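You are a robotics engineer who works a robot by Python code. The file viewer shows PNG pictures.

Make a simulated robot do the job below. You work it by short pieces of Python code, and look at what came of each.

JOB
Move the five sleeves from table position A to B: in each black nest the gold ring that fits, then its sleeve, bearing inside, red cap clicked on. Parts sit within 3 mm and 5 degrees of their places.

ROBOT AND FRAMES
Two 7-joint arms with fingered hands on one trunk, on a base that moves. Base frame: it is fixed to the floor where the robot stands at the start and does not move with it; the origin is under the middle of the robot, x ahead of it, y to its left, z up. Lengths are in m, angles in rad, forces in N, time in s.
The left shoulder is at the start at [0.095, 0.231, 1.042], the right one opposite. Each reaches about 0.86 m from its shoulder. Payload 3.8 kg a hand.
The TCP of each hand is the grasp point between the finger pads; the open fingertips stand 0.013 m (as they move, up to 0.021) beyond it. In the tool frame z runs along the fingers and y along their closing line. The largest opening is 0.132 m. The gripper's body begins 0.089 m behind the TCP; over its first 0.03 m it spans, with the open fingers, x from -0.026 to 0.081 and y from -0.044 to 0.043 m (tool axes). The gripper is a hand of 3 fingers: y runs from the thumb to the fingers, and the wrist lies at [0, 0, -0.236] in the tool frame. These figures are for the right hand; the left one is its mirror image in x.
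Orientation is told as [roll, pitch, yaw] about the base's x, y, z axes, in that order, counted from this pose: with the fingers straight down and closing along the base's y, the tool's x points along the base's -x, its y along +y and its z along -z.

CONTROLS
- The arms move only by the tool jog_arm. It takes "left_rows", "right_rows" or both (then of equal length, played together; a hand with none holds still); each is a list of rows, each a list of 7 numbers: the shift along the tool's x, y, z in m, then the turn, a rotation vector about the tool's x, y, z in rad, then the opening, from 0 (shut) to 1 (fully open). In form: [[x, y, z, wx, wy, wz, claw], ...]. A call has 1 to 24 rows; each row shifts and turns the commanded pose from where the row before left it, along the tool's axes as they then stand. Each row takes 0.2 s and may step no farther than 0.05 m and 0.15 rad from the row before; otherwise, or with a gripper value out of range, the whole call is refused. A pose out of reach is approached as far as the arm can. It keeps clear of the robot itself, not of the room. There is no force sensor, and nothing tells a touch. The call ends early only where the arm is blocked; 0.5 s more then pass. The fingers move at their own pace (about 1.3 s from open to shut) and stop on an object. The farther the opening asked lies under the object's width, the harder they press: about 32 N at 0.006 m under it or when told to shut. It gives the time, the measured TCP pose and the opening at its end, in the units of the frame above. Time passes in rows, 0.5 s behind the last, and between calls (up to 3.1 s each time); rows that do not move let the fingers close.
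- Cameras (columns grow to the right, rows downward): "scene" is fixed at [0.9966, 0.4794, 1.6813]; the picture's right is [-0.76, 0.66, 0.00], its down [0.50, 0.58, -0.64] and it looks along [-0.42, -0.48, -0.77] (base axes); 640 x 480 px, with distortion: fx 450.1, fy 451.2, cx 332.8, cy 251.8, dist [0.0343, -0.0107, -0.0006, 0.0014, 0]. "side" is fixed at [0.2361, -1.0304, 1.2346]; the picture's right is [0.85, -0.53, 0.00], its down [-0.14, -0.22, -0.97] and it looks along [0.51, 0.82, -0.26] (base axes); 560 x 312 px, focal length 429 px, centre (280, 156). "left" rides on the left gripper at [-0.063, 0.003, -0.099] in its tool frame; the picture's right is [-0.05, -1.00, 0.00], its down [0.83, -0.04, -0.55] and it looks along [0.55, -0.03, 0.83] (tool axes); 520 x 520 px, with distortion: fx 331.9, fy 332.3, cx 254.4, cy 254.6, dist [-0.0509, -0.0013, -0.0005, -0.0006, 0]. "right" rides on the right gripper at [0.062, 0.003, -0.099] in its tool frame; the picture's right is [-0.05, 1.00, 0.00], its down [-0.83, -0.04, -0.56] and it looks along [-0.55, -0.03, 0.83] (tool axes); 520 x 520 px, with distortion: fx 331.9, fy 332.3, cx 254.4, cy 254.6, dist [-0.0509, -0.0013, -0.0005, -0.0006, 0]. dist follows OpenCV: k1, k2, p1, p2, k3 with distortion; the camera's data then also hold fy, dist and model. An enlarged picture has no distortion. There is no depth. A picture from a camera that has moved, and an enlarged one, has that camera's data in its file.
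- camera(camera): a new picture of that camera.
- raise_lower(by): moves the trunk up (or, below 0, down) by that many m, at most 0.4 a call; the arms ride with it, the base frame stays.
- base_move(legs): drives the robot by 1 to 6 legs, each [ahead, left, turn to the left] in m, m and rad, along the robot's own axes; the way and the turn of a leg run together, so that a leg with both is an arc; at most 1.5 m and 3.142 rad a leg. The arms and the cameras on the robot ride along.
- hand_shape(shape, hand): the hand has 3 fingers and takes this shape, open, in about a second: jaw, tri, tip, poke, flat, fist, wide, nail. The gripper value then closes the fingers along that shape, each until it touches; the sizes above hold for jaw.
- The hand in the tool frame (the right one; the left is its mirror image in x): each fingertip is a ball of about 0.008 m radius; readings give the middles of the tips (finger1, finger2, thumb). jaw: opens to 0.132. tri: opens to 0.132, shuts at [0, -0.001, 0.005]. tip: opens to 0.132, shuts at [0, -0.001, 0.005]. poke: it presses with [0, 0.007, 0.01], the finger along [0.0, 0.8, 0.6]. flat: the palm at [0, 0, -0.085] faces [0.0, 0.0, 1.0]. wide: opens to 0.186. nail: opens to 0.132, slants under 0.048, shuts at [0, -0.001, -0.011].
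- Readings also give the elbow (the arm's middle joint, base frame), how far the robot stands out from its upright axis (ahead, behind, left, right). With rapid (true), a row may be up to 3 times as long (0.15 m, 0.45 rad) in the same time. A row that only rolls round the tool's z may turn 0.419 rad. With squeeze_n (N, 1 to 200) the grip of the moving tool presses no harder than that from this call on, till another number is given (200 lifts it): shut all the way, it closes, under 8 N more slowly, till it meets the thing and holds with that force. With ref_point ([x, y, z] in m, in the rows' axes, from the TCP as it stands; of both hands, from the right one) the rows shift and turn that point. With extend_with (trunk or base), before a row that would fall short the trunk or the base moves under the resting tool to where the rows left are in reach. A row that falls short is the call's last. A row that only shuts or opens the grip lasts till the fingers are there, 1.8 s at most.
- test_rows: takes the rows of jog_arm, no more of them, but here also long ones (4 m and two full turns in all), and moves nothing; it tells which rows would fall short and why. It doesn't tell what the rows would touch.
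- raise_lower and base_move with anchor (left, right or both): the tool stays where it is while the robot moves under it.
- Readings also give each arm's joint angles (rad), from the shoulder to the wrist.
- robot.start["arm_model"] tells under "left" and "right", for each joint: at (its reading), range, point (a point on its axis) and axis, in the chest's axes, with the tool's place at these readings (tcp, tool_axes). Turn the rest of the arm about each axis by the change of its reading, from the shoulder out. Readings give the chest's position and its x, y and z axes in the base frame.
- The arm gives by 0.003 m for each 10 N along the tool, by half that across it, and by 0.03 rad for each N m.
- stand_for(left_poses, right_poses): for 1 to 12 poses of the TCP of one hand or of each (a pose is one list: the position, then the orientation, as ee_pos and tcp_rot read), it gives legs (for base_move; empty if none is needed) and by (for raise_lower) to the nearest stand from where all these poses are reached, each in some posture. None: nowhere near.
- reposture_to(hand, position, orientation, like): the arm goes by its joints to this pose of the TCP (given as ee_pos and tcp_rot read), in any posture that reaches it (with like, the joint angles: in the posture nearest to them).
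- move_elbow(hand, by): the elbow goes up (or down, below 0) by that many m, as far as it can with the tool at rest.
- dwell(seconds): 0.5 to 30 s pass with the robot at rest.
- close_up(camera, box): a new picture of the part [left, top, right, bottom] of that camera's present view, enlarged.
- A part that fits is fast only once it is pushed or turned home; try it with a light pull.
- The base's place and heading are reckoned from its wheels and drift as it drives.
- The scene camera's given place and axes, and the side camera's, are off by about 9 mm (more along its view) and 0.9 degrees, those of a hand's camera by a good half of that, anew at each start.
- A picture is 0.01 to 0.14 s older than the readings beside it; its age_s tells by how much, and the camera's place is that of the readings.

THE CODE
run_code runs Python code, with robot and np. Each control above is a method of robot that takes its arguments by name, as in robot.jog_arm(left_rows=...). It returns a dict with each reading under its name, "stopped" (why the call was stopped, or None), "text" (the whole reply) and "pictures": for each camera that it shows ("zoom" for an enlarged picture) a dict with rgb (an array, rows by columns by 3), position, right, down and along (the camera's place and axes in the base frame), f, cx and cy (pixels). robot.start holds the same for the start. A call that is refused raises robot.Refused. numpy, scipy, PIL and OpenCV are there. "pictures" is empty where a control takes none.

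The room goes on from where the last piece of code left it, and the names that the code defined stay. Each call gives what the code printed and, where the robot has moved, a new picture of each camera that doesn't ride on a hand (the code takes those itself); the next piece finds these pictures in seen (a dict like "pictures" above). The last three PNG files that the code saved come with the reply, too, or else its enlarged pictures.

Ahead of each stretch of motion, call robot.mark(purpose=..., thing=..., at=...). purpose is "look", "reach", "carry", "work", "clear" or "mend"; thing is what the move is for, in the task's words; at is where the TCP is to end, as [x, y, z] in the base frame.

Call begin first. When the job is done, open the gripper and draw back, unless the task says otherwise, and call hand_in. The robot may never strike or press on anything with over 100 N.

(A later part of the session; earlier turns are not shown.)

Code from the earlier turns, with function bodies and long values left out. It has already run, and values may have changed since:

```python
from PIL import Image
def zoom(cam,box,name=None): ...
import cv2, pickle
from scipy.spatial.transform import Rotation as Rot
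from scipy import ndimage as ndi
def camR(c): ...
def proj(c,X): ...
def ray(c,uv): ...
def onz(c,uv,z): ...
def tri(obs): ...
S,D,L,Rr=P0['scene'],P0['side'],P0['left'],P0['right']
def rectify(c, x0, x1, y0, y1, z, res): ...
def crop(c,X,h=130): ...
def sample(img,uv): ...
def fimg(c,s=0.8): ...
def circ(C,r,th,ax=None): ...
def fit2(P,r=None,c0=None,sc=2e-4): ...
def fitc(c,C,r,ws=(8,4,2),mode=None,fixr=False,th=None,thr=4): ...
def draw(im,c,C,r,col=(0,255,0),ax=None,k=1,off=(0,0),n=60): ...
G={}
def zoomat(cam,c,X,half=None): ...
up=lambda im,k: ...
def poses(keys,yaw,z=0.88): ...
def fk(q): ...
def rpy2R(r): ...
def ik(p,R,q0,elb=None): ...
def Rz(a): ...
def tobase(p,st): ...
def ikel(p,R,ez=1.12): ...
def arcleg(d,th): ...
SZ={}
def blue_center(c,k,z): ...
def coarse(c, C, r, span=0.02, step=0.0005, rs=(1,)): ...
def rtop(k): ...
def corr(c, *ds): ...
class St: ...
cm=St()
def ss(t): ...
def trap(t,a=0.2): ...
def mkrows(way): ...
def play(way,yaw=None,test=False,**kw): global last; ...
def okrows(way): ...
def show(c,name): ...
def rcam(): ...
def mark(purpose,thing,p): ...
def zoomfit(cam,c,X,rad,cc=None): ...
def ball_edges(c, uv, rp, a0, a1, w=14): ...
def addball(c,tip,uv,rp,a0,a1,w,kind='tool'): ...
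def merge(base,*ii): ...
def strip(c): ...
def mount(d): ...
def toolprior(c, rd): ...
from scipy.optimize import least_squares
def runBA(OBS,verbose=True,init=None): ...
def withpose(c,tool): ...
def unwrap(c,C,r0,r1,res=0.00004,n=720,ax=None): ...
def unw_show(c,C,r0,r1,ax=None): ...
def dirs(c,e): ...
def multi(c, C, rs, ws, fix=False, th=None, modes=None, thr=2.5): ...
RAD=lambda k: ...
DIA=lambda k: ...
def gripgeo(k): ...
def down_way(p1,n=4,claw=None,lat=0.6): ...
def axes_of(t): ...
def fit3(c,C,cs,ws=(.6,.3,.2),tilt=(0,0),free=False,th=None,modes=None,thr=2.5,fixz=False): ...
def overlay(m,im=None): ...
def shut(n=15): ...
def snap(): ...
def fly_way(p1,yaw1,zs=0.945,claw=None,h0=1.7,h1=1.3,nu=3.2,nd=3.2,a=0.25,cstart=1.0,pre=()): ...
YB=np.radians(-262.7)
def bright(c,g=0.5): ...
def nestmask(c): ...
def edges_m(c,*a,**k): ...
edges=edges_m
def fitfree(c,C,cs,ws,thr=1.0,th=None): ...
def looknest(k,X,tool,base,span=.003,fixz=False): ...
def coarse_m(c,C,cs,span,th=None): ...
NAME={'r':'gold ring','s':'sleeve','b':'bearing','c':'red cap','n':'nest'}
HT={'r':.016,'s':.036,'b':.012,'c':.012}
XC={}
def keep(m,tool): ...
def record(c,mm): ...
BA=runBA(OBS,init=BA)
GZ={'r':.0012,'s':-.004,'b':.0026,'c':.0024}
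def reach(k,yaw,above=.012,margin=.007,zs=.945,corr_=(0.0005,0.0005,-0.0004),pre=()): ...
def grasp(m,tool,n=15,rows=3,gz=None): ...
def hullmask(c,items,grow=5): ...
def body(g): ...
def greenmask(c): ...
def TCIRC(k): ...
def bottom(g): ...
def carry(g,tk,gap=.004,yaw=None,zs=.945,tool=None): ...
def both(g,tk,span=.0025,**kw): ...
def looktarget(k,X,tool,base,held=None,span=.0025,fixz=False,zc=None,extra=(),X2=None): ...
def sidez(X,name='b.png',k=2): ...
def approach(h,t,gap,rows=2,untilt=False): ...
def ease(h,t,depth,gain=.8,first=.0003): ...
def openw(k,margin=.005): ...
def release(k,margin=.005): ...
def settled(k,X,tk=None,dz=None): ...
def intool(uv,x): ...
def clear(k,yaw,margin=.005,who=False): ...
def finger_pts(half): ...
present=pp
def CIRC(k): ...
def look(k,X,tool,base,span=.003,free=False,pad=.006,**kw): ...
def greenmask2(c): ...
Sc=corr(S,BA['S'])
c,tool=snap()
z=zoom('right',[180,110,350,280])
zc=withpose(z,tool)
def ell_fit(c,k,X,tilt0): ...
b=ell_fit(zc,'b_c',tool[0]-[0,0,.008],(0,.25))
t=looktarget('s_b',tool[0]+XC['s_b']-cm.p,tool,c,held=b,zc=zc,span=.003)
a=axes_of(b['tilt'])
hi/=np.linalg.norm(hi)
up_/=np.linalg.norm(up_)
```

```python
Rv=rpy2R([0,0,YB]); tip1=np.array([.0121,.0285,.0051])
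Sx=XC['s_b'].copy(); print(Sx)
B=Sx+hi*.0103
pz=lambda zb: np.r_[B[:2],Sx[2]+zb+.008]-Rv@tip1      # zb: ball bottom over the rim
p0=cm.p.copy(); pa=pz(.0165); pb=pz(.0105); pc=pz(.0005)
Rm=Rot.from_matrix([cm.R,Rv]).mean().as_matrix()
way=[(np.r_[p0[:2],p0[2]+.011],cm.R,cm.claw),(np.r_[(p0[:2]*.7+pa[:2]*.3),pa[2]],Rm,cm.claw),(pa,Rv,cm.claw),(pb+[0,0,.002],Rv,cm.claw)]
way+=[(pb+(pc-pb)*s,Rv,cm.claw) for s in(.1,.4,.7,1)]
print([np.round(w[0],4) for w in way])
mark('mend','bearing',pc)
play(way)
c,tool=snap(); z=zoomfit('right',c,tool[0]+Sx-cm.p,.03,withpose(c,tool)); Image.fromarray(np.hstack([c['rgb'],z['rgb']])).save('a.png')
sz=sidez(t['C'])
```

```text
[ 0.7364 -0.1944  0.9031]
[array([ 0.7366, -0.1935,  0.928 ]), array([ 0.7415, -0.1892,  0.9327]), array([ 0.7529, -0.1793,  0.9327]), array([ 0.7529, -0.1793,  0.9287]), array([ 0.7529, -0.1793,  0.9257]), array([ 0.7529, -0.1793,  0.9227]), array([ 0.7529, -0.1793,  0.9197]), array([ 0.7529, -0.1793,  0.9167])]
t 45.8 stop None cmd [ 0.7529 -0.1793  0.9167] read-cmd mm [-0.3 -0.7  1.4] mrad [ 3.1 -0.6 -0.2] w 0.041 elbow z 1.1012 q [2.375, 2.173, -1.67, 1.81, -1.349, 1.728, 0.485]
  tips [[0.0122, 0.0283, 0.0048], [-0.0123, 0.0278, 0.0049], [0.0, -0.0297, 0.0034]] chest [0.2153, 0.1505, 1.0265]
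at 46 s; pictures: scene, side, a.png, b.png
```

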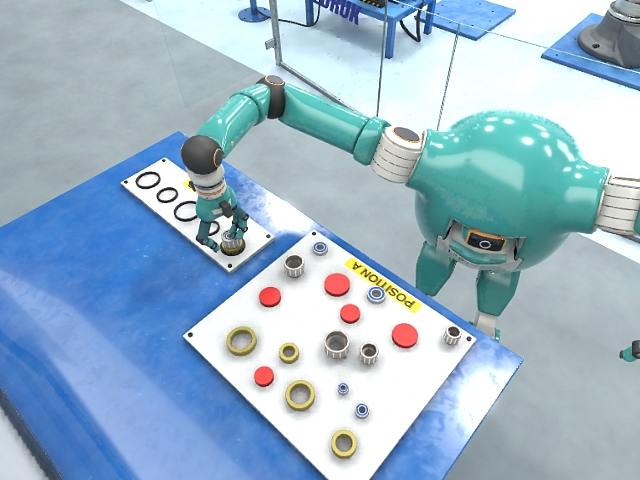

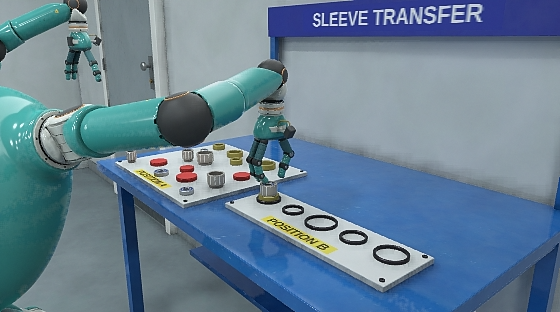

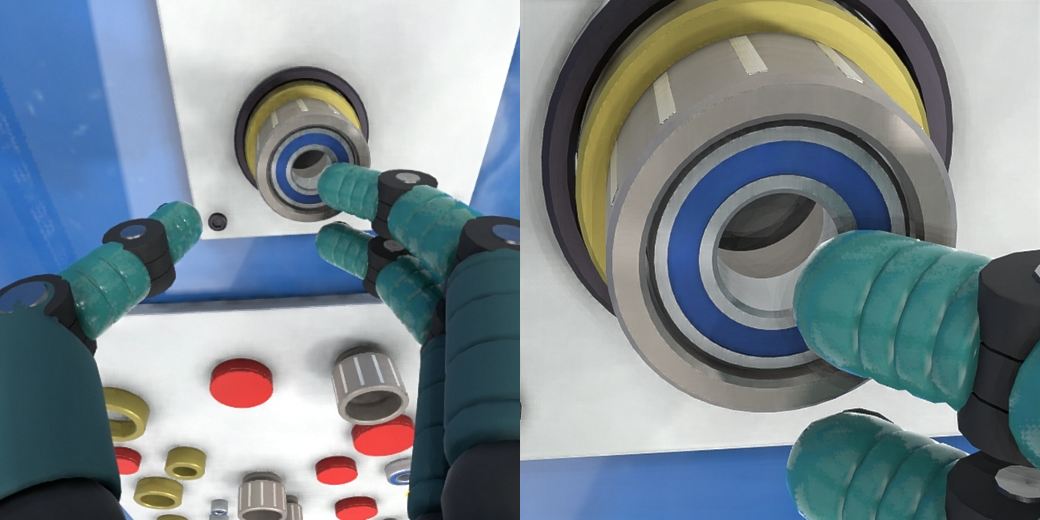

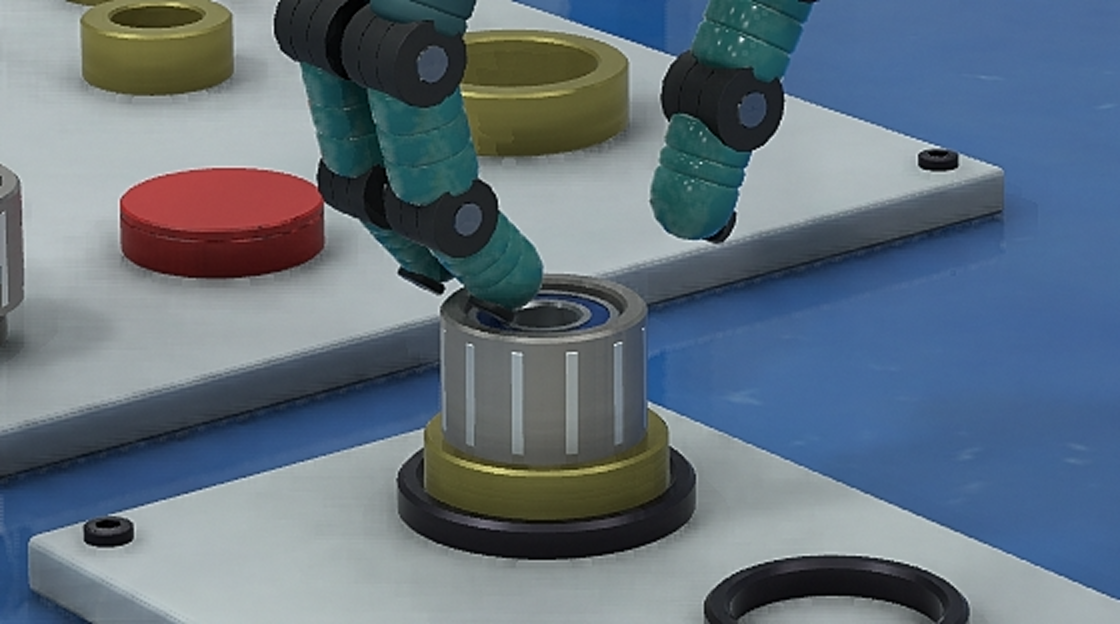

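```python
X=tool[0]+Sx-cm.p
b=look('b_c',X-[0,0,.001],tool,c,free=True,span=.003); t=look('s_b',X,tool,c,free=True,span=.003); keep(t,tool)
print('bearing top - sleeve top',np.round((b['C']-t['C'])*1000,2))
if (b['C']-t['C'])[2]<0:
    GZ['c']=.0022
    m,c,tool=reach('c_b',np.radians(-285),above=.018,margin=.006,zs=.945,corr_=(.0015,.0003,0))
    cz=m['c']; az=np.arctan2(*(m['C']-cz['position'])[[1,0]])
    fitfree(cz,m['C'],[(.0235,-.0005)],(.3,.2,.2))
    for h_ in (.010,.011,.012):
        e=edges(cz,m['C']-[0,0,h_],.0235,7,az+np.pi+np.linspace(-.6,.6,40),thr=.5); P=onz(cz,e,m['C'][2]-h_); print(h_,len(e),np.median(np.linalg.norm((P-m['C'])[:,:2],axis=1))*1000)
    Image.fromarray(unw_show(cz,m['C'],0.020,0.030)).save('b.png')
```

```text
b_c world [ 734.95 -195.59  902.46] tool [13.76 18.75 14.35] tilt deg [0.01 0.08] res 0.011 inl 350
s_b world [ 734.92 -195.3   903.65] tool [13.47 18.74 13.16] tilt deg [-0.01  0.09] res 0.016 inl 163
bearing top - sleeve top [ 0.03 -0.29 -1.19]
t 47.7 stop None cmd [ 0.7545 -0.0155  0.8936] read-cmd mm [ 0.4 -0.7  0.3] mrad [-0.1 -4.1 -1. ] w 0.0575 elbow z 1.1203 q [2.279, 1.831, -1.606, 1.934, -1.292, 1.571, 1.314]
  tips [[0.0121, 0.0361, 0.0051], [-0.0119, 0.0357, 0.0052], [-0.0004, -0.0379, 0.0038]] chest [0.2165, 0.1505, 1.0262]
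c_b world [753.75 -16.59 874.27] tool [ 0.91  0.84 19.73] tilt deg [0. 0.] res 0.030 inl 79
  map err [ 0.74 -0.82  0.88] cmd-frame err [ 0.53 -0.38  0.47]
[753.72 -16.75 874.27] [23.42] res 0.027 [239]
0.01 40 23.874542641876225
0.011 40 23.660614104660795
0.012 40 23.444959568485483
at 48 s; pictures: scene, side, a.png, b.png
```

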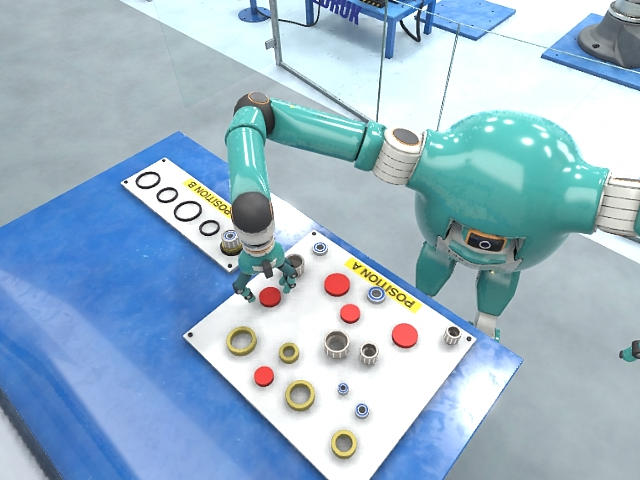

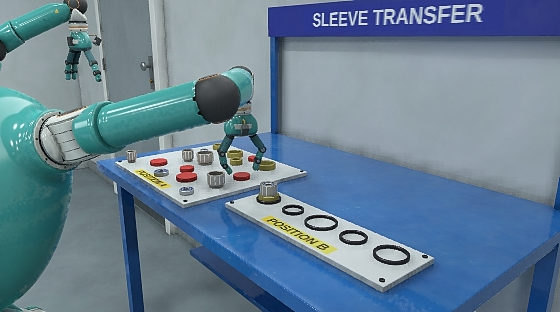

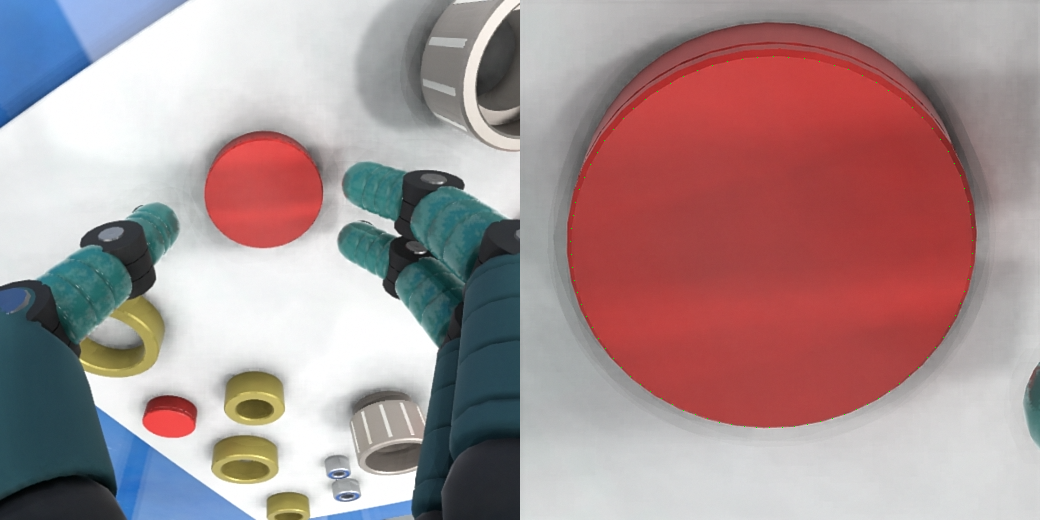

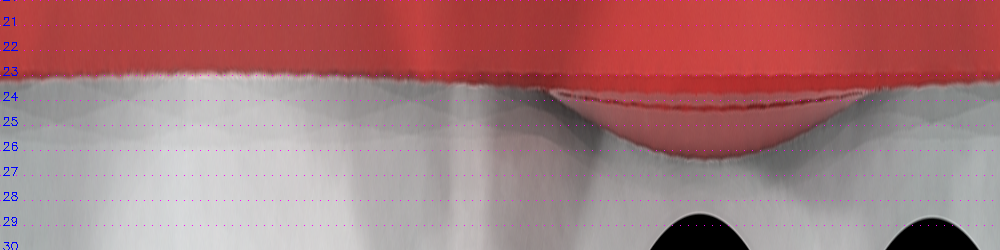

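```python
CAPH=.0115
def capfit(c,X,k,span,free=False,tilt=(0,0)):
    R=.0185+SZ[k]*.0025; az=np.arctan2(*(np.array(X)-c['position'])[[1,0]])
    cs=[(R,-.0006),(R-.0006,0),(R,-.0006),(R,-CAPH)]
    th=[az+np.linspace(-1.85,1.85,110),az+np.pi+np.linspace(-1.0,1.0,50),az+np.pi+np.linspace(-.8,.8,30),az+np.pi+np.linspace(-.85,.85,60)]
    md=[(-.3,1,1),None,None,(0,1,1)]
    # first the red outline alone
    C=np.array(X,float); m=dict(C=C,tilt=np.array(tilt,float))
    pxmm=c['f']/np.linalg.norm(C-c['position'])/1000
    m=fit3(c,C,[cs[0],cs[3]],ws=(span*1000+.8,1.2,.6,.3),tilt=tilt,th=[th[0],th[3]],modes=[(-1,1,1),(-1,1,1)],thr=2)
    if free:
        best=None
        for t0 in ((0,0),(.03,0),(-.03,0),(0,.03),(0,-.03)):
            q=fit3(c,m['C'],[cs[0],cs[3]],ws=(.6,.3),tilt=np.array(tilt)+t0,th=[th[0],th[3]],modes=[(-1,1,1),(-1,1,1)],thr=2)
            q=fit3(c,q['C'],cs,ws=(.3,.25,.2,.2),tilt=q['tilt'],free=True,th=th,modes=md,thr=1)
            if best is None or q['inl']>best['inl']: best=q
        return best
    return fit3(c,m['C'],cs,ws=(.3,.2,.2),tilt=tilt,th=th,modes=md,thr=1)
for CAPH in (.011,.0114,.0117,.012):
    for fr in (False,True):
        q=capfit(cz,m['C'],'c_b',.001,free=fr); print(CAPH,fr,np.round(q['C']*1000,2),np.round(np.degrees(q['tilt']),2),round(q['res'],3),q['inl'],[len(e) for e in q['E']])
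```

```text
0.011 False [753.75 -16.61 874.01] [0. 0.] 0.031 215 [110, 50, 30, 56]
0.011 True [753.73 -16.67 874.2 ] [-0.35  0.03] 0.027 239 [110, 50, 30, 58]
0.0114 False [753.76 -16.58 873.96] [0. 0.] 0.025 243 [110, 50, 30, 58]
0.0114 True [753.75 -16.59 874.  ] [-0.08 -0.05] 0.025 246 [110, 50, 30, 58]
0.0117 False [753.77 -16.55 873.92] [0. 0.] 0.026 242 [110, 50, 30, 58]
0.0117 True [753.77 -16.54 873.87] [ 0.12 -0.08] 0.025 245 [110, 50, 30, 58]
0.012 False [753.77 -16.54 873.92] [0. 0.] 0.029 213 [110, 50, 30, 57]
0.012 True [753.78 -16.49 873.77] [ 0.27 -0.14] 0.029 240 [109, 50, 30, 58]
at 48 s; pictures: none, as the robot has not moved
```

```python
CAPH=.0115
_look=look
def redmask_bad(c): return greenmask(c)
def look(k,X,tool,base,span=.003,free=False,pad=.006,**kw):
    if k[0]!='c': return _look(k,X,tool,base,span,free,pad,**kw)
    cb=withpose(base,tool); c=withpose(zoomfit('right',base,X,RAD(k)+pad,cb),tool); c['bad']=greenmask(c)
    m=capfit(c,X,k,span,free); m['T']=tool[1].T@(m['C']-tool[0]); m['k']=k
    print(k,'world',np.round(m['C']*1000,2),'tool',np.round(m['T']*1000,2),'tilt deg',np.round(np.degrees(m['tilt']),2),'res %.3f inl %d'%(m['res'],m['inl']))
    return m
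def tiltof(R,yaw): return Rot.from_matrix(rpy2R([0,0,yaw]).T@R).as_rotvec()
def RT(yaw,tv): return rpy2R([0,0,yaw])@Rot.from_rotvec(tv).as_matrix()
def fly_way(p1,yaw1,zs=0.945,claw=None,h0=1.7,h1=1.3,nu=3.2,nd=3.2,a=0.25,cstart=1.0,pre=(),tv=(0,0,0)):
    p0=np.array(pre[-1][0]) if pre else cm.p.copy(); c0=pre[-1][2] if pre else cm.claw
    c1=c0 if claw is None else claw; zs=max(zs,p0[2],p1[2]); t0=tiltof(cm.R,cm.yaw); t1=np.array(tv,float)
    for N in range(6,25-len(pre)):
        way=list(pre)
        for i in range(1,N+1):
            s=float(trap((i-h0)/(N-h0-h1),a))
            z=p0[2]+(zs-p0[2])*ss(i/nu)+(p1[2]-zs)*ss((i-(N-nd))/nd)
            way.append((np.r_[p0[:2]+(p1[:2]-p0[:2])*s,z],RT(cm.yaw+(yaw1-cm.yaw)*s,t0+(t1-t0)*s),float(c0+(c1-c0)*ss((i-cstart)/5))))
        if okrows(way) and N>=nu+nd: return way
    raise RuntimeError('too long')
def beta(k): return -0.0012/(DIA(k)+.008)
GZ.update(r=.0010,s=-.004,b=.0024,c=.0018)
def axisT(g,tool): g['aT']=tool[1].T@axes_of(g['tilt'])[2]; return g
def grasp(m,tool,n=15,rows=3,gz=None):
    k=m['k']; gz=GZ[k[0]] if gz is None else gz
    R1=RT(cm.yaw,[beta(k),0,0]); p1=cm.p+tool[1]@m['T']-R1@np.array([0,0,gz])
    mark('reach',NAME[k[0]],p1); t0=tiltof(cm.R,cm.yaw); t1=np.array([beta(k),0,0])
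    way=[(p,RT(cm.yaw,t0+(t1-t0)*ss((i+1)/rows/.6)),cl) for i,(p,_,cl) in enumerate(down_way(p1,rows))]
    way+=[way[-1],(way[-1][0],way[-1][1],0.0)]
    play(way,squeeze_n=n); present.discard(k)
    c,tool=snap(); g=axisT(look(k,tool[0]+tool[1]@[0,0,gz],tool,c,free=True,span=.002),tool)
    Image.fromarray(np.hstack([c['rgb'],overlay(g)])).save('a.png'); return g
def reach(k,yaw,above=.018,margin=.006,zs=.945,corr_=(0.001,0.0005,0),pre=()):
    p=G[k]['C']+np.array(corr_)+[0,0,GZ[k[0]]]
    way=fly_way(p+[0,0,above],yaw,zs=zs,claw=(DIA(k)+2*margin-.002)/.132,cstart=2,pre=pre,tv=[beta(k),0,0]); t=play(way,test=True)
    if not t.startswith('every row'): print(t); return None
    mark('reach',NAME[k[0]],p); play(way,yaw)
    c,tool=snap(); m=look(k,G[k]['C'],tool,c,span=.004); print('  map err',np.round((m['C']-G[k]['C'])*1000,2),'cmd-frame err',np.round((keep(m,tool)-G[k]['C'])*1000,2))
    Image.fromarray(np.hstack([c['rgb'],overlay(m)])).save('a.png'); return m,c,tool
def carry(g,tk,gap=.004,yaw=None,zs=.945):
    yaw=YB if yaw is None else yaw; k=g['k']; a=g['aT']
    tv=np.cross(a,[0,0,-1.]); R1=RT(yaw,tv); Tb=g['T']-a*HT[k[0]]
    p1=XC[tk]+[0,0,gap]-R1@Tb
    way=fly_way(p1,yaw,zs=zs,tv=tv); t=play(way,test=True)
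    if not t.startswith('every row'): print(t); return None
    mark('carry',NAME[k[0]],p1-[0,0,gap+{'r':.003,'s':.0095,'b':.001,'c':.009}[k[0]]]); play(way,yaw); return True
m=look('c_b',m['C'],tool,c,span=.001)
g=grasp(m,tool,n=20)
```

```text
c_b world [753.77 -16.56 873.95] tool [ 0.88  0.82 20.05] tilt deg [0. 0.] res 0.025 inl 248
t 49.9 stop None cmd [ 0.7536 -0.0161  0.8753] read-cmd mm [-0.4  0.4  0.6] mrad [ 0.5 -6.  -2. ] w 0.0404 elbow z 1.1173 q [2.241, 1.831, -1.621, 1.939, -1.293, 1.525, 1.306]
  tips [[0.0127, 0.0245, 0.0043], [-0.0117, 0.0254, 0.0049], [0.0002, -0.0302, 0.0045]] chest [0.2164, 0.1505, 1.0262]
c_b world [754.63 -16.35 873.93] tool [ 0.08 -1.83  1.73] tilt deg [-0.11  0.48] res 0.024 inl 210
at 50 s; pictures: scene, side, a.png
```

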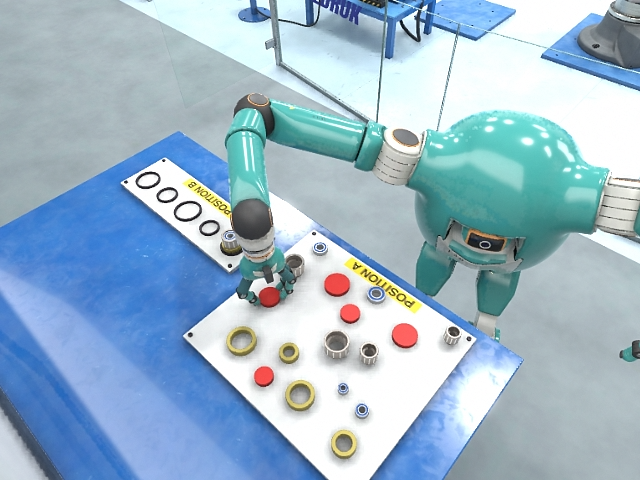

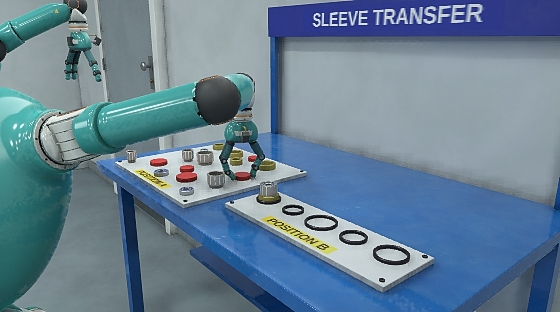

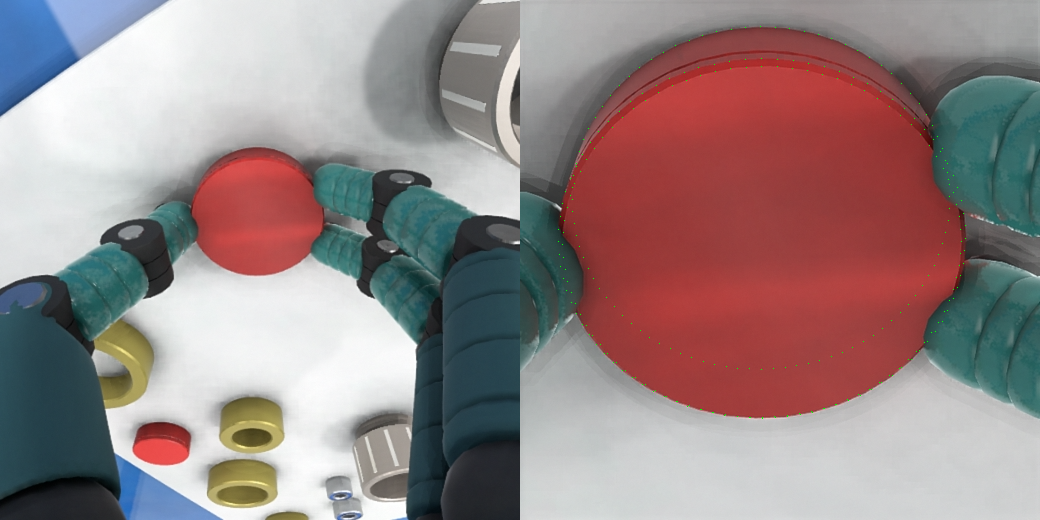

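```python
def lowedge(z,k,top,held=None,dz=-.0252,ws=(1.2,.5,.3)):
    c=dict(z); bad=greenmask(z)
    if held: bad|=hullmask(z,body(held))
    c['bad']=bad; az=np.arctan2(*(np.array(top)-c['position'])[[1,0]])
    m=fit3(c,top,[(.01559+SZ[k]*.0025,dz)],ws=ws,th=az+np.pi+np.linspace(-1.15,1.15,120),modes=[(.5,.5,-1)],thr=1,fixz=True); m['k']=k
    return m
for dz in (-.0248,-.0252,-.0256,-.026):
    q=lowedge(t['c'],'s_b',t['C'],dz=dz); print(dz,np.round((q['C']-t['C'])*1000,2),q['res'],q['inl'],len(q['E'][0]))
Image.fromarray(overlay(q)).save('b.png')
def both_cap(g,sk,nk,span=.002):
    c,tool=snap(); h=axisT(look(g['k'],tool[0]+tool[1]@g['T'],tool,c,free=True,span=.001),tool)
    X=tool[0]+XC[sk]-cm.p
    n=looktarget(nk,X-[0,0,.0358],tool,c,held=h,span=span,extra=[[(X,RAD(sk)+.002,None),(X-[0,0,.026],RAD(sk)+.001,None)]])
    t=lowedge(n['z'],sk,n['C']+[0,0,.0358],held=h,dz=LOWDZ); t['T']=tool[1].T@(t['C']-tool[0]); t['n']=n
    print(sk,'- nest',np.round((t['C']-n['C'])*1000,2),'res %.3f inl %d'%(t['res'],t['inl']))
    print('  target - bottom mm',np.round((t['C']-bottom(h))*1000,2))
    im=n['z']['rgb'].copy(); overlay(t,im)
    Image.fromarray(np.hstack([overlay(h),overlay(n),im])).save('a.png'); return h,t,c,tool
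carry(g,'s_b',gap=.004,zs=.945)
```

```text
-0.0248 [ 0.11 -0.17  0.  ] 0.0355476088096697 88 101
-0.0252 [ 0.08 -0.11  0.  ] 0.01669874360475665 100 101
-0.0256 [ 0.04 -0.05  0.  ] 0.014381008187153155 100 100
-0.026 [0. 0. 0.] 0.013901710199010903 100 100
t 52.1 stop None cmd [ 0.7342 -0.1951  0.9212] read-cmd mm [-0.5  0.1  0.3] mrad [ 1.8  1.2 -0.2] w 0.0399 elbow z 1.0905 q [2.442, 2.238, -1.691, 1.84, -1.363, 1.789, 0.461]
  tips [[0.012, 0.0254, 0.0047], [-0.0117, 0.0254, 0.0049], [0.0001, -0.0299, 0.0037]] chest [0.2162, 0.1498, 1.0286]
at 52 s; pictures: scene, side, b.png
```

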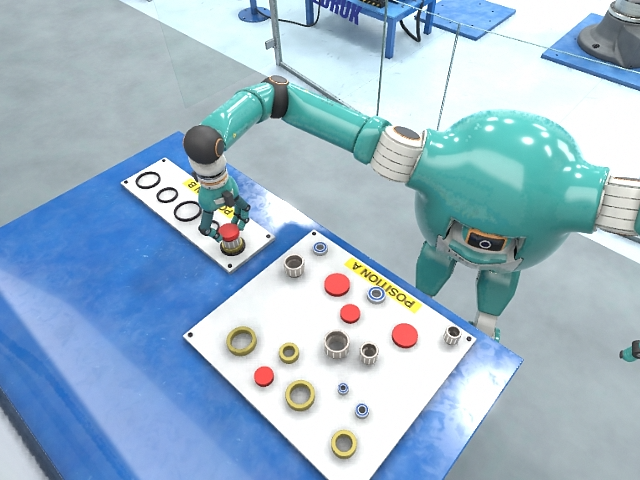

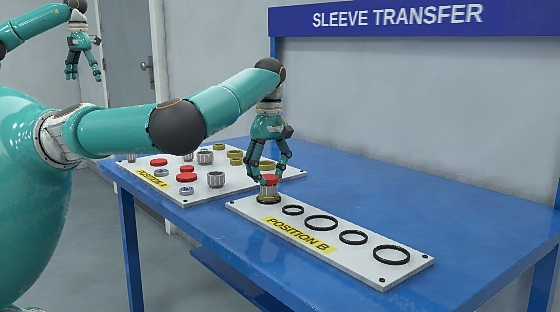

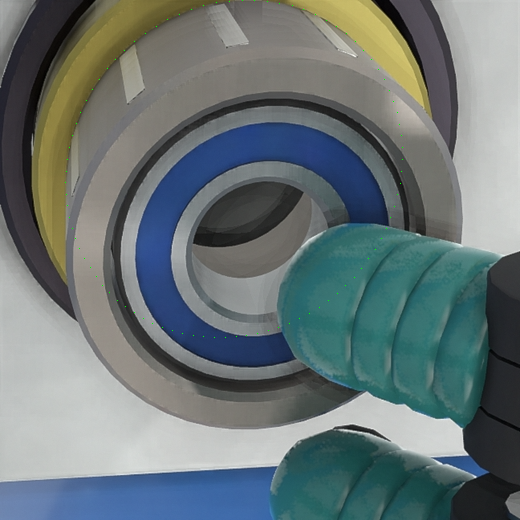

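```python
LOWDZ=-.026
def nestmask(c):
    im=c['rgb'].astype(int); bad=((im[...,0]-im[...,2])>12)|((im[...,1]-im[...,0])>15)
    return ndi.binary_dilation(bad,iterations=4)
h,t,c,tool=both_cap(g,'s_b','n_1')
sz=sidez(t['C'])
```

```text
c_b world [ 734.62 -195.85  920.73] tool [ 0.05 -1.42  1.46] tilt deg [ 1.36 -0.45] res 0.024 inl 144
n_1 world [ 734.49 -195.33  867.78] res 0.030 inl 308 alt [107]
s_b - nest [-0.1   0.19 35.8 ] res 0.016 inl 114
  target - bottom mm [-0.33  0.42 -5.15]
at 52 s; pictures: a.png, b.png
```

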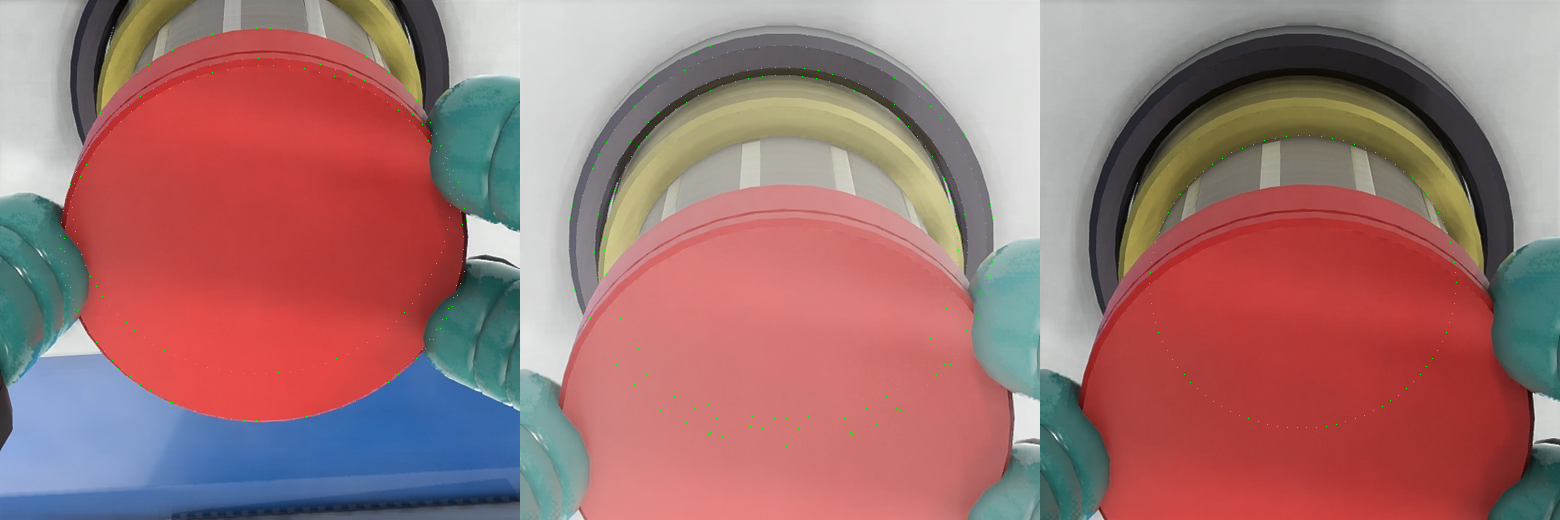

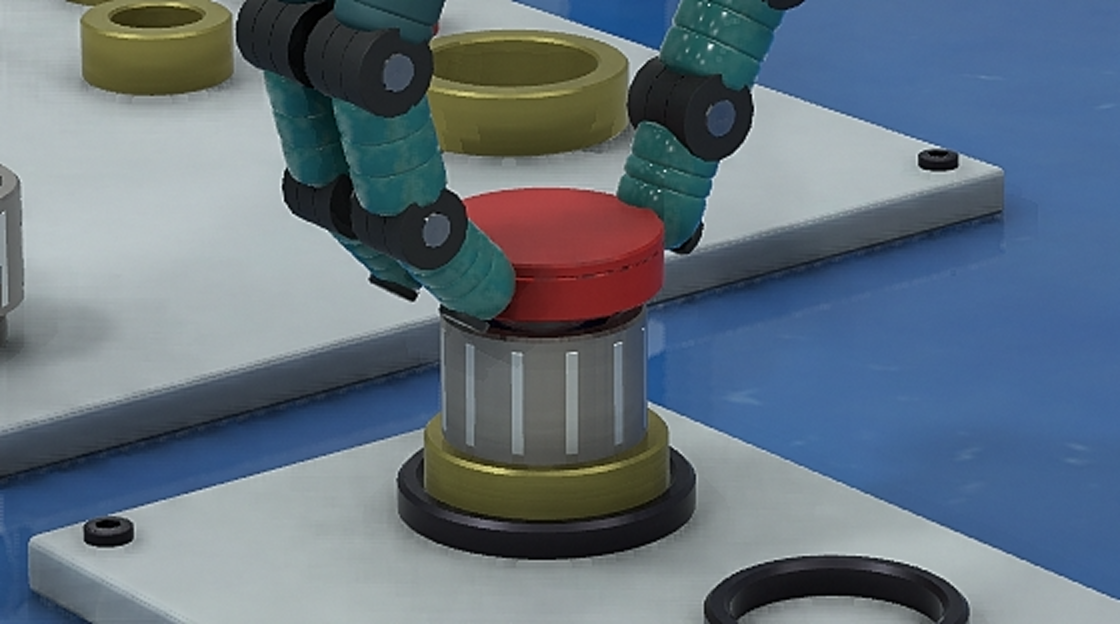

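```python
def greenmask(c):
    im=c['rgb'].astype(int); gr=im[...,1]-im[...,0]
    return ndi.binary_dilation(ndi.binary_opening((gr>18)&((im[...,2]-im[...,1])<0.45*gr),iterations=2),iterations=6)
h,t,c,tool=both_cap(g,'s_b','n_1')
im=overlay(h); im[h['c']['bad']]//=2; Image.fromarray(up(im,2)).save('b.png')
```

```text
c_b world [ 734.62 -195.81  920.59] tool [ 0.02 -1.42  1.59] tilt deg [ 1.28 -0.62] res 0.026 inl 194
n_1 world [ 734.49 -195.33  867.78] res 0.029 inl 309 alt [105]
s_b - nest [-0.1   0.19 35.8 ] res 0.018 inl 115
  target - bottom mm [-0.37  0.4  -5.02]
at 52 s; pictures: a.png, b.png
```

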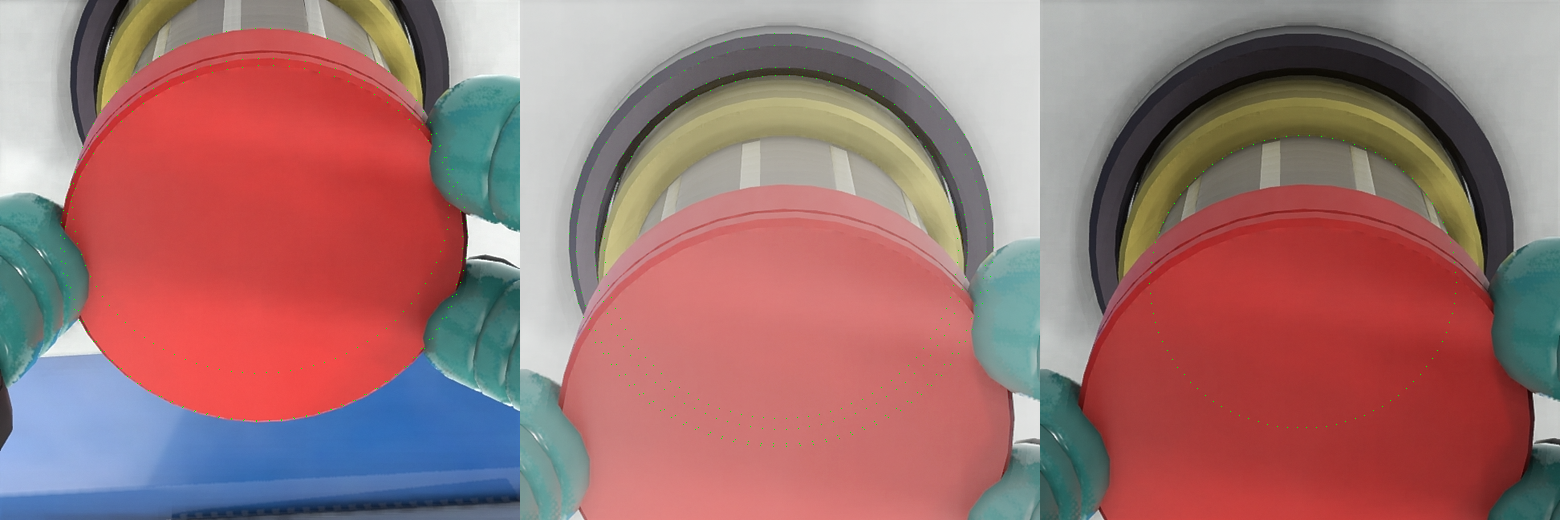

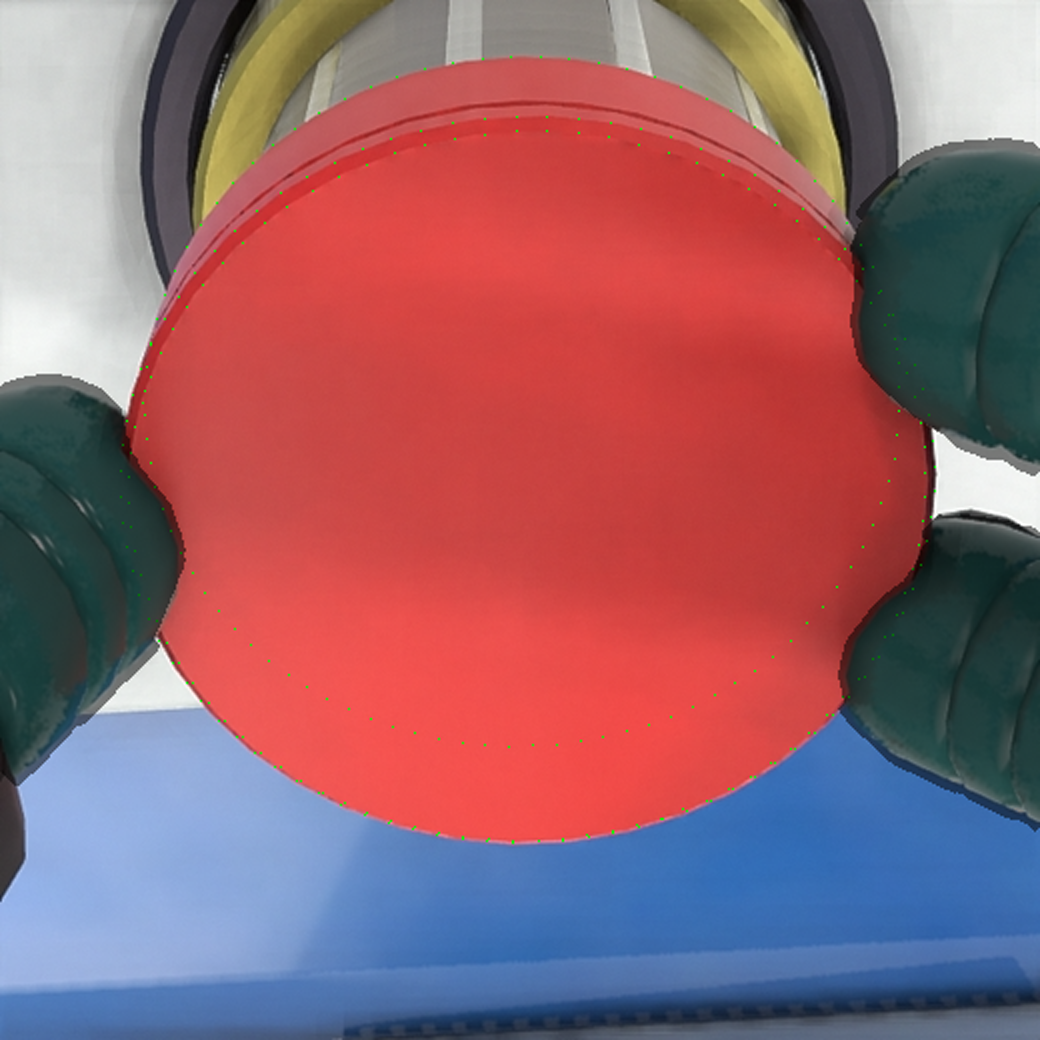

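```python
XC['s_b']=cm.p+tool[1]@t['T']
approach(h,t,0.0003,rows=3,untilt=True)
h,t,c,tool=both_cap(h,'s_b','n_1',span=.001)
sz=sidez(t['C'])
```

```text
t 52.9 stop None cmd [ 0.734  -0.1944  0.9165] read-cmd mm [-0.4 -0.2  0.2] mrad [ 0.1 -3.7 -0.2] w 0.0399 elbow z 1.0898 q [2.428, 2.229, -1.696, 1.852, -1.374, 1.785, 0.475]
  tips [[0.012, 0.0254, 0.0047], [-0.0117, 0.0254, 0.0049], [0.0001, -0.0299, 0.0037]] chest [0.2162, 0.1498, 1.0286]
c_b world [ 734.5  -194.52  915.15] tool [ 0.01 -1.43  1.61] tilt deg [-0.08 -0.18] res 0.030 inl 192
n_1 world [ 735.1  -194.97  867.08] res 0.030 inl 307 alt [103]
s_b - nest [-0.11  0.2  35.8 ] res 0.017 inl 104
  target - bottom mm [ 0.44 -0.24 -0.27]
at 53 s; pictures: scene, side, a.png, b.png
```

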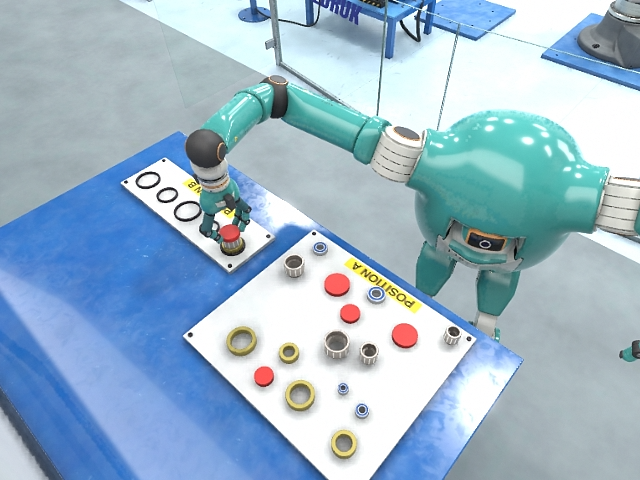

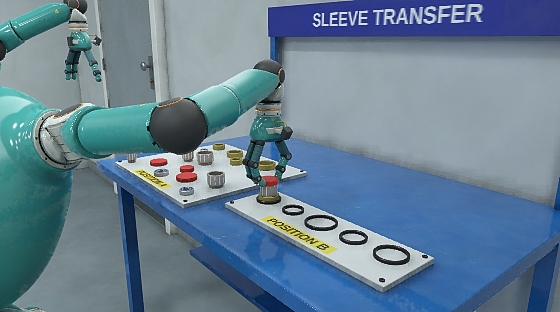

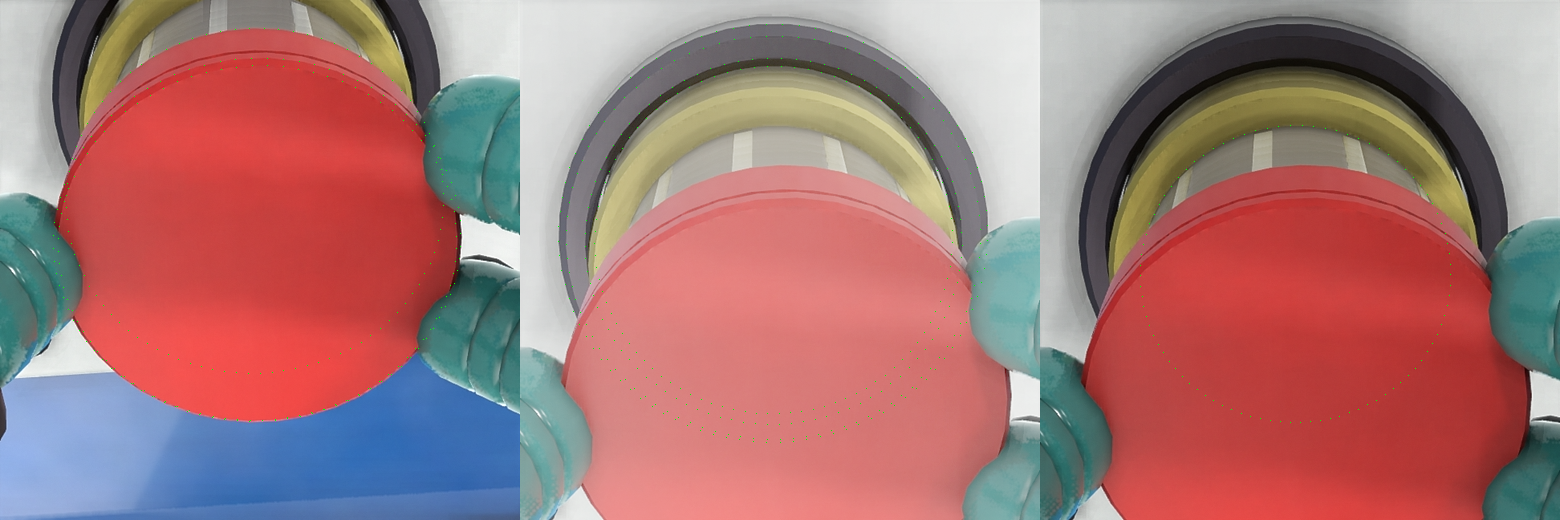

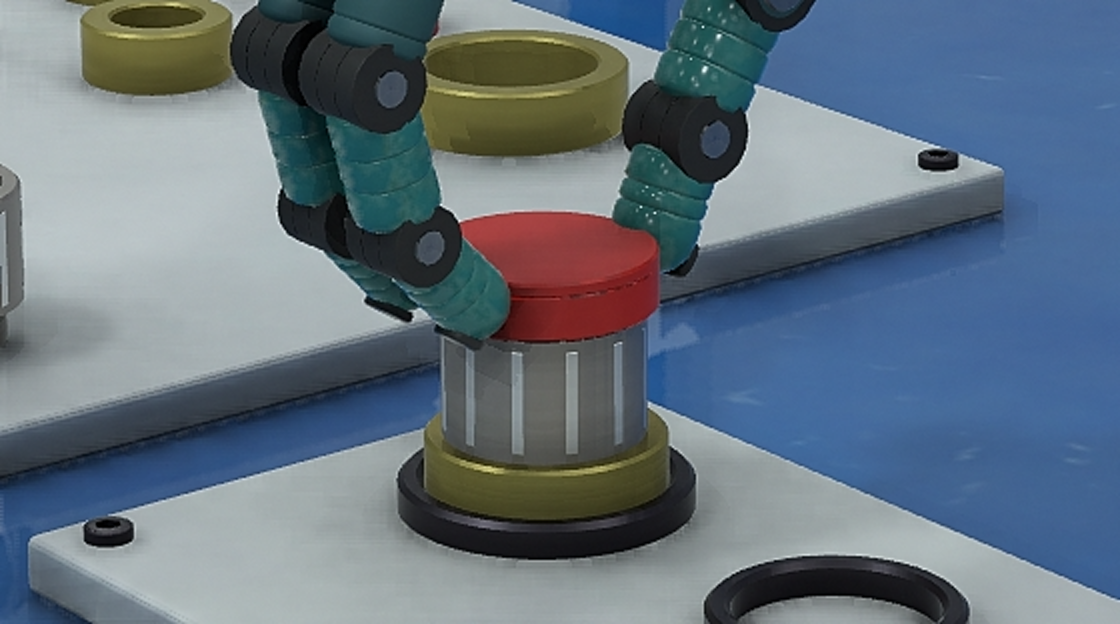

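```python
T0=h['T'].copy()
ease(h,t,.004,gain=.65,first=0.0)
h,t,c,tool=both_cap(h,'s_b','n_1',span=.001)
print('slip',np.round((h['T']-T0)*1000,2))
sz=sidez(t['C'])
```

```text
t 54.0 stop None cmd [ 0.7342 -0.1946  0.9123] read-cmd mm [-0.9  0.7  0.8] mrad [ 0.1 -3.7 -0.2] w 0.0399 elbow z 1.0894 q [2.421, 2.231, -1.705, 1.855, -1.375, 1.772, 0.475]
  tips [[0.012, 0.0254, 0.0047], [-0.0117, 0.0254, 0.0049], [-0.0002, -0.0288, 0.0026]] chest [0.2162, 0.1499, 1.0286]
c_b world [ 734.72 -194.16  911.54] tool [ 0.04 -1.45  1.47] tilt deg [-0.18 -0.45] res 0.028 inl 187
n_1 world [ 735.26 -194.5   867.87] res 0.030 inl 302 alt [107]
s_b - nest [-0.11  0.21 35.8 ] res 0.012 inl 88
  target - bottom mm [ 0.34 -0.1   4.13]
slip [ 0.03 -0.02 -0.13]
at 54 s; pictures: scene, side, a.png, b.png
```

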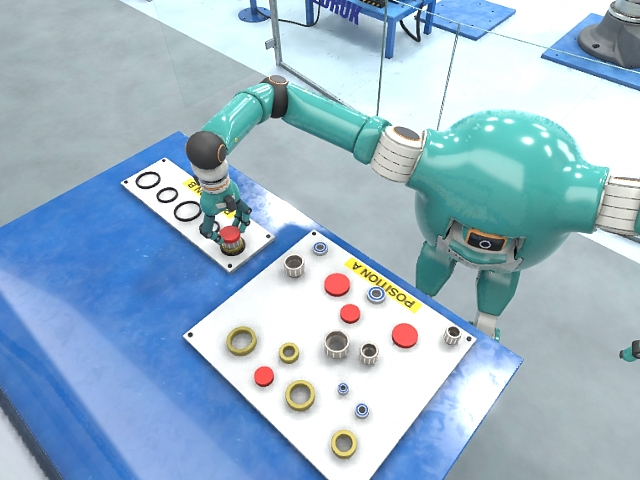

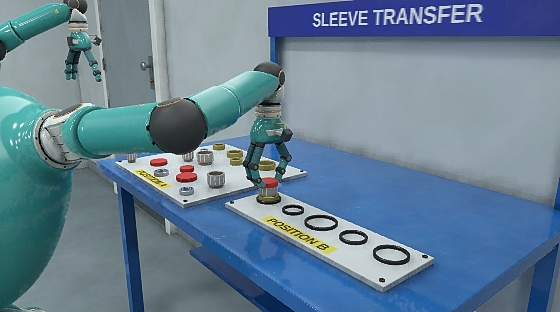

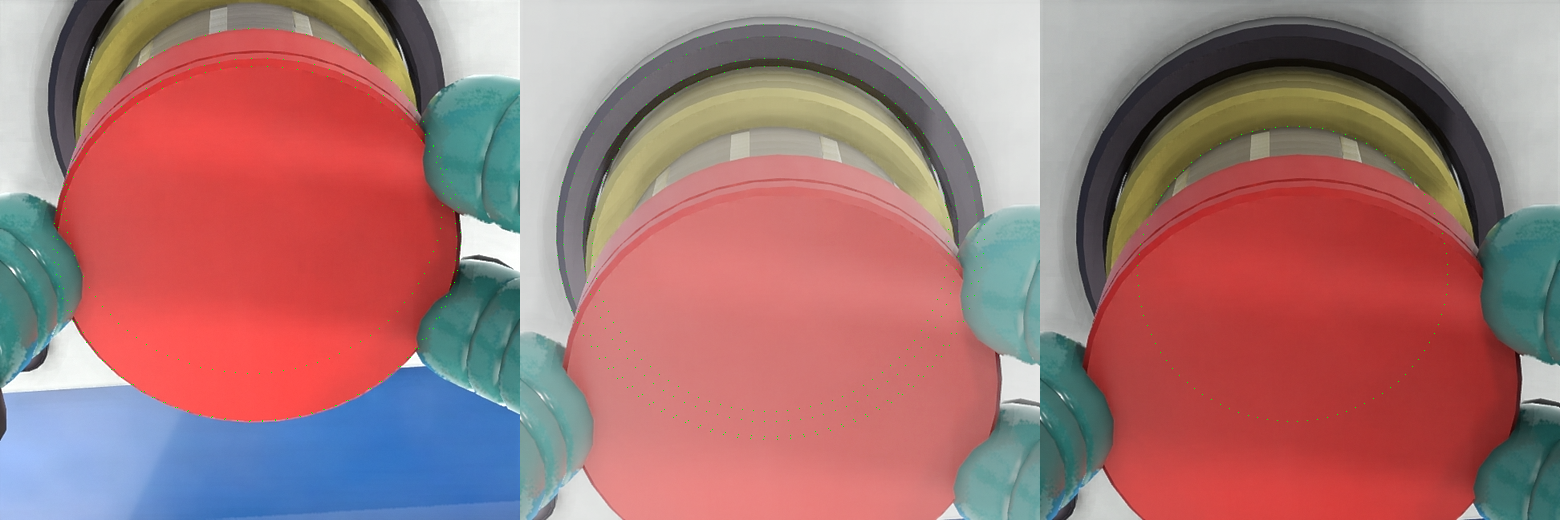

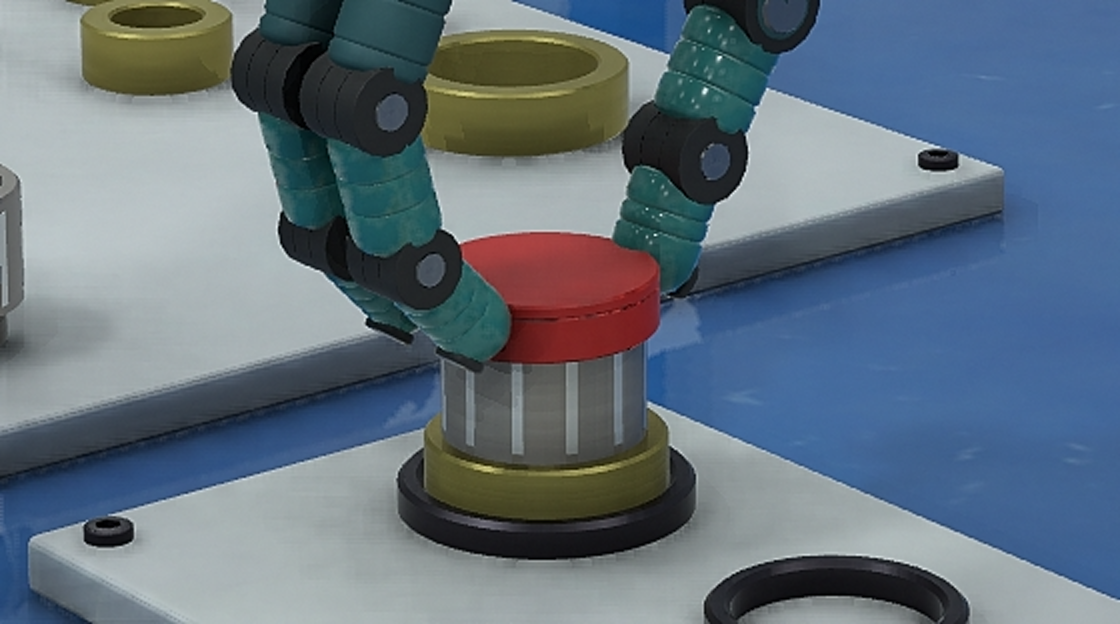

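```python
d=t['C']-bottom(h); pseat=cm.p+[0.00015,0,d[2]-.009]
mark('work','red cap',pseat)
play([(pseat+[0,0,z],cm.R,0.0) for z in (.002,-.001,-.004,-.0065)])
h,t,c,tool=both_cap(h,'s_b','n_1',span=.001)
print('slip',np.round((h['T']-T0)*1000,2),'cap top - nest top',np.round((h['C']-t['n']['C'])*1000,2))
sz=sidez(t['C'])
```

```text
t 54.9 stop None cmd [ 0.7344 -0.1946  0.9009] read-cmd mm [-2.   0.7  5.4] mrad [ 1.6 -7.5  0.8] w 0.0402 elbow z 1.0918 q [2.407, 2.234, -1.716, 1.864, -1.381, 1.744, 0.473]
  tips [[0.012, 0.0254, 0.0047], [-0.0118, 0.0253, 0.0041], [-0.0002, -0.0288, 0.0026]] chest [0.2152, 0.151, 1.0277]
c_b world [ 734.56 -194.17  906.68] tool [ 0.37 -1.57 -0.34] tilt deg [ 0.08 -0.32] res 0.026 inl 177
n_1 world [ 734.68 -194.42  867.61] res 0.029 inl 298 alt [130]
s_b - nest [-0.14  0.28 35.8 ] res 0.016 inl 62
  target - bottom mm [-0.08  0.01  8.73]
slip [ 0.36 -0.14 -1.94] cap top - nest top [-0.12  0.25 39.07]
at 55 s; pictures: scene, side, a.png, b.png
```

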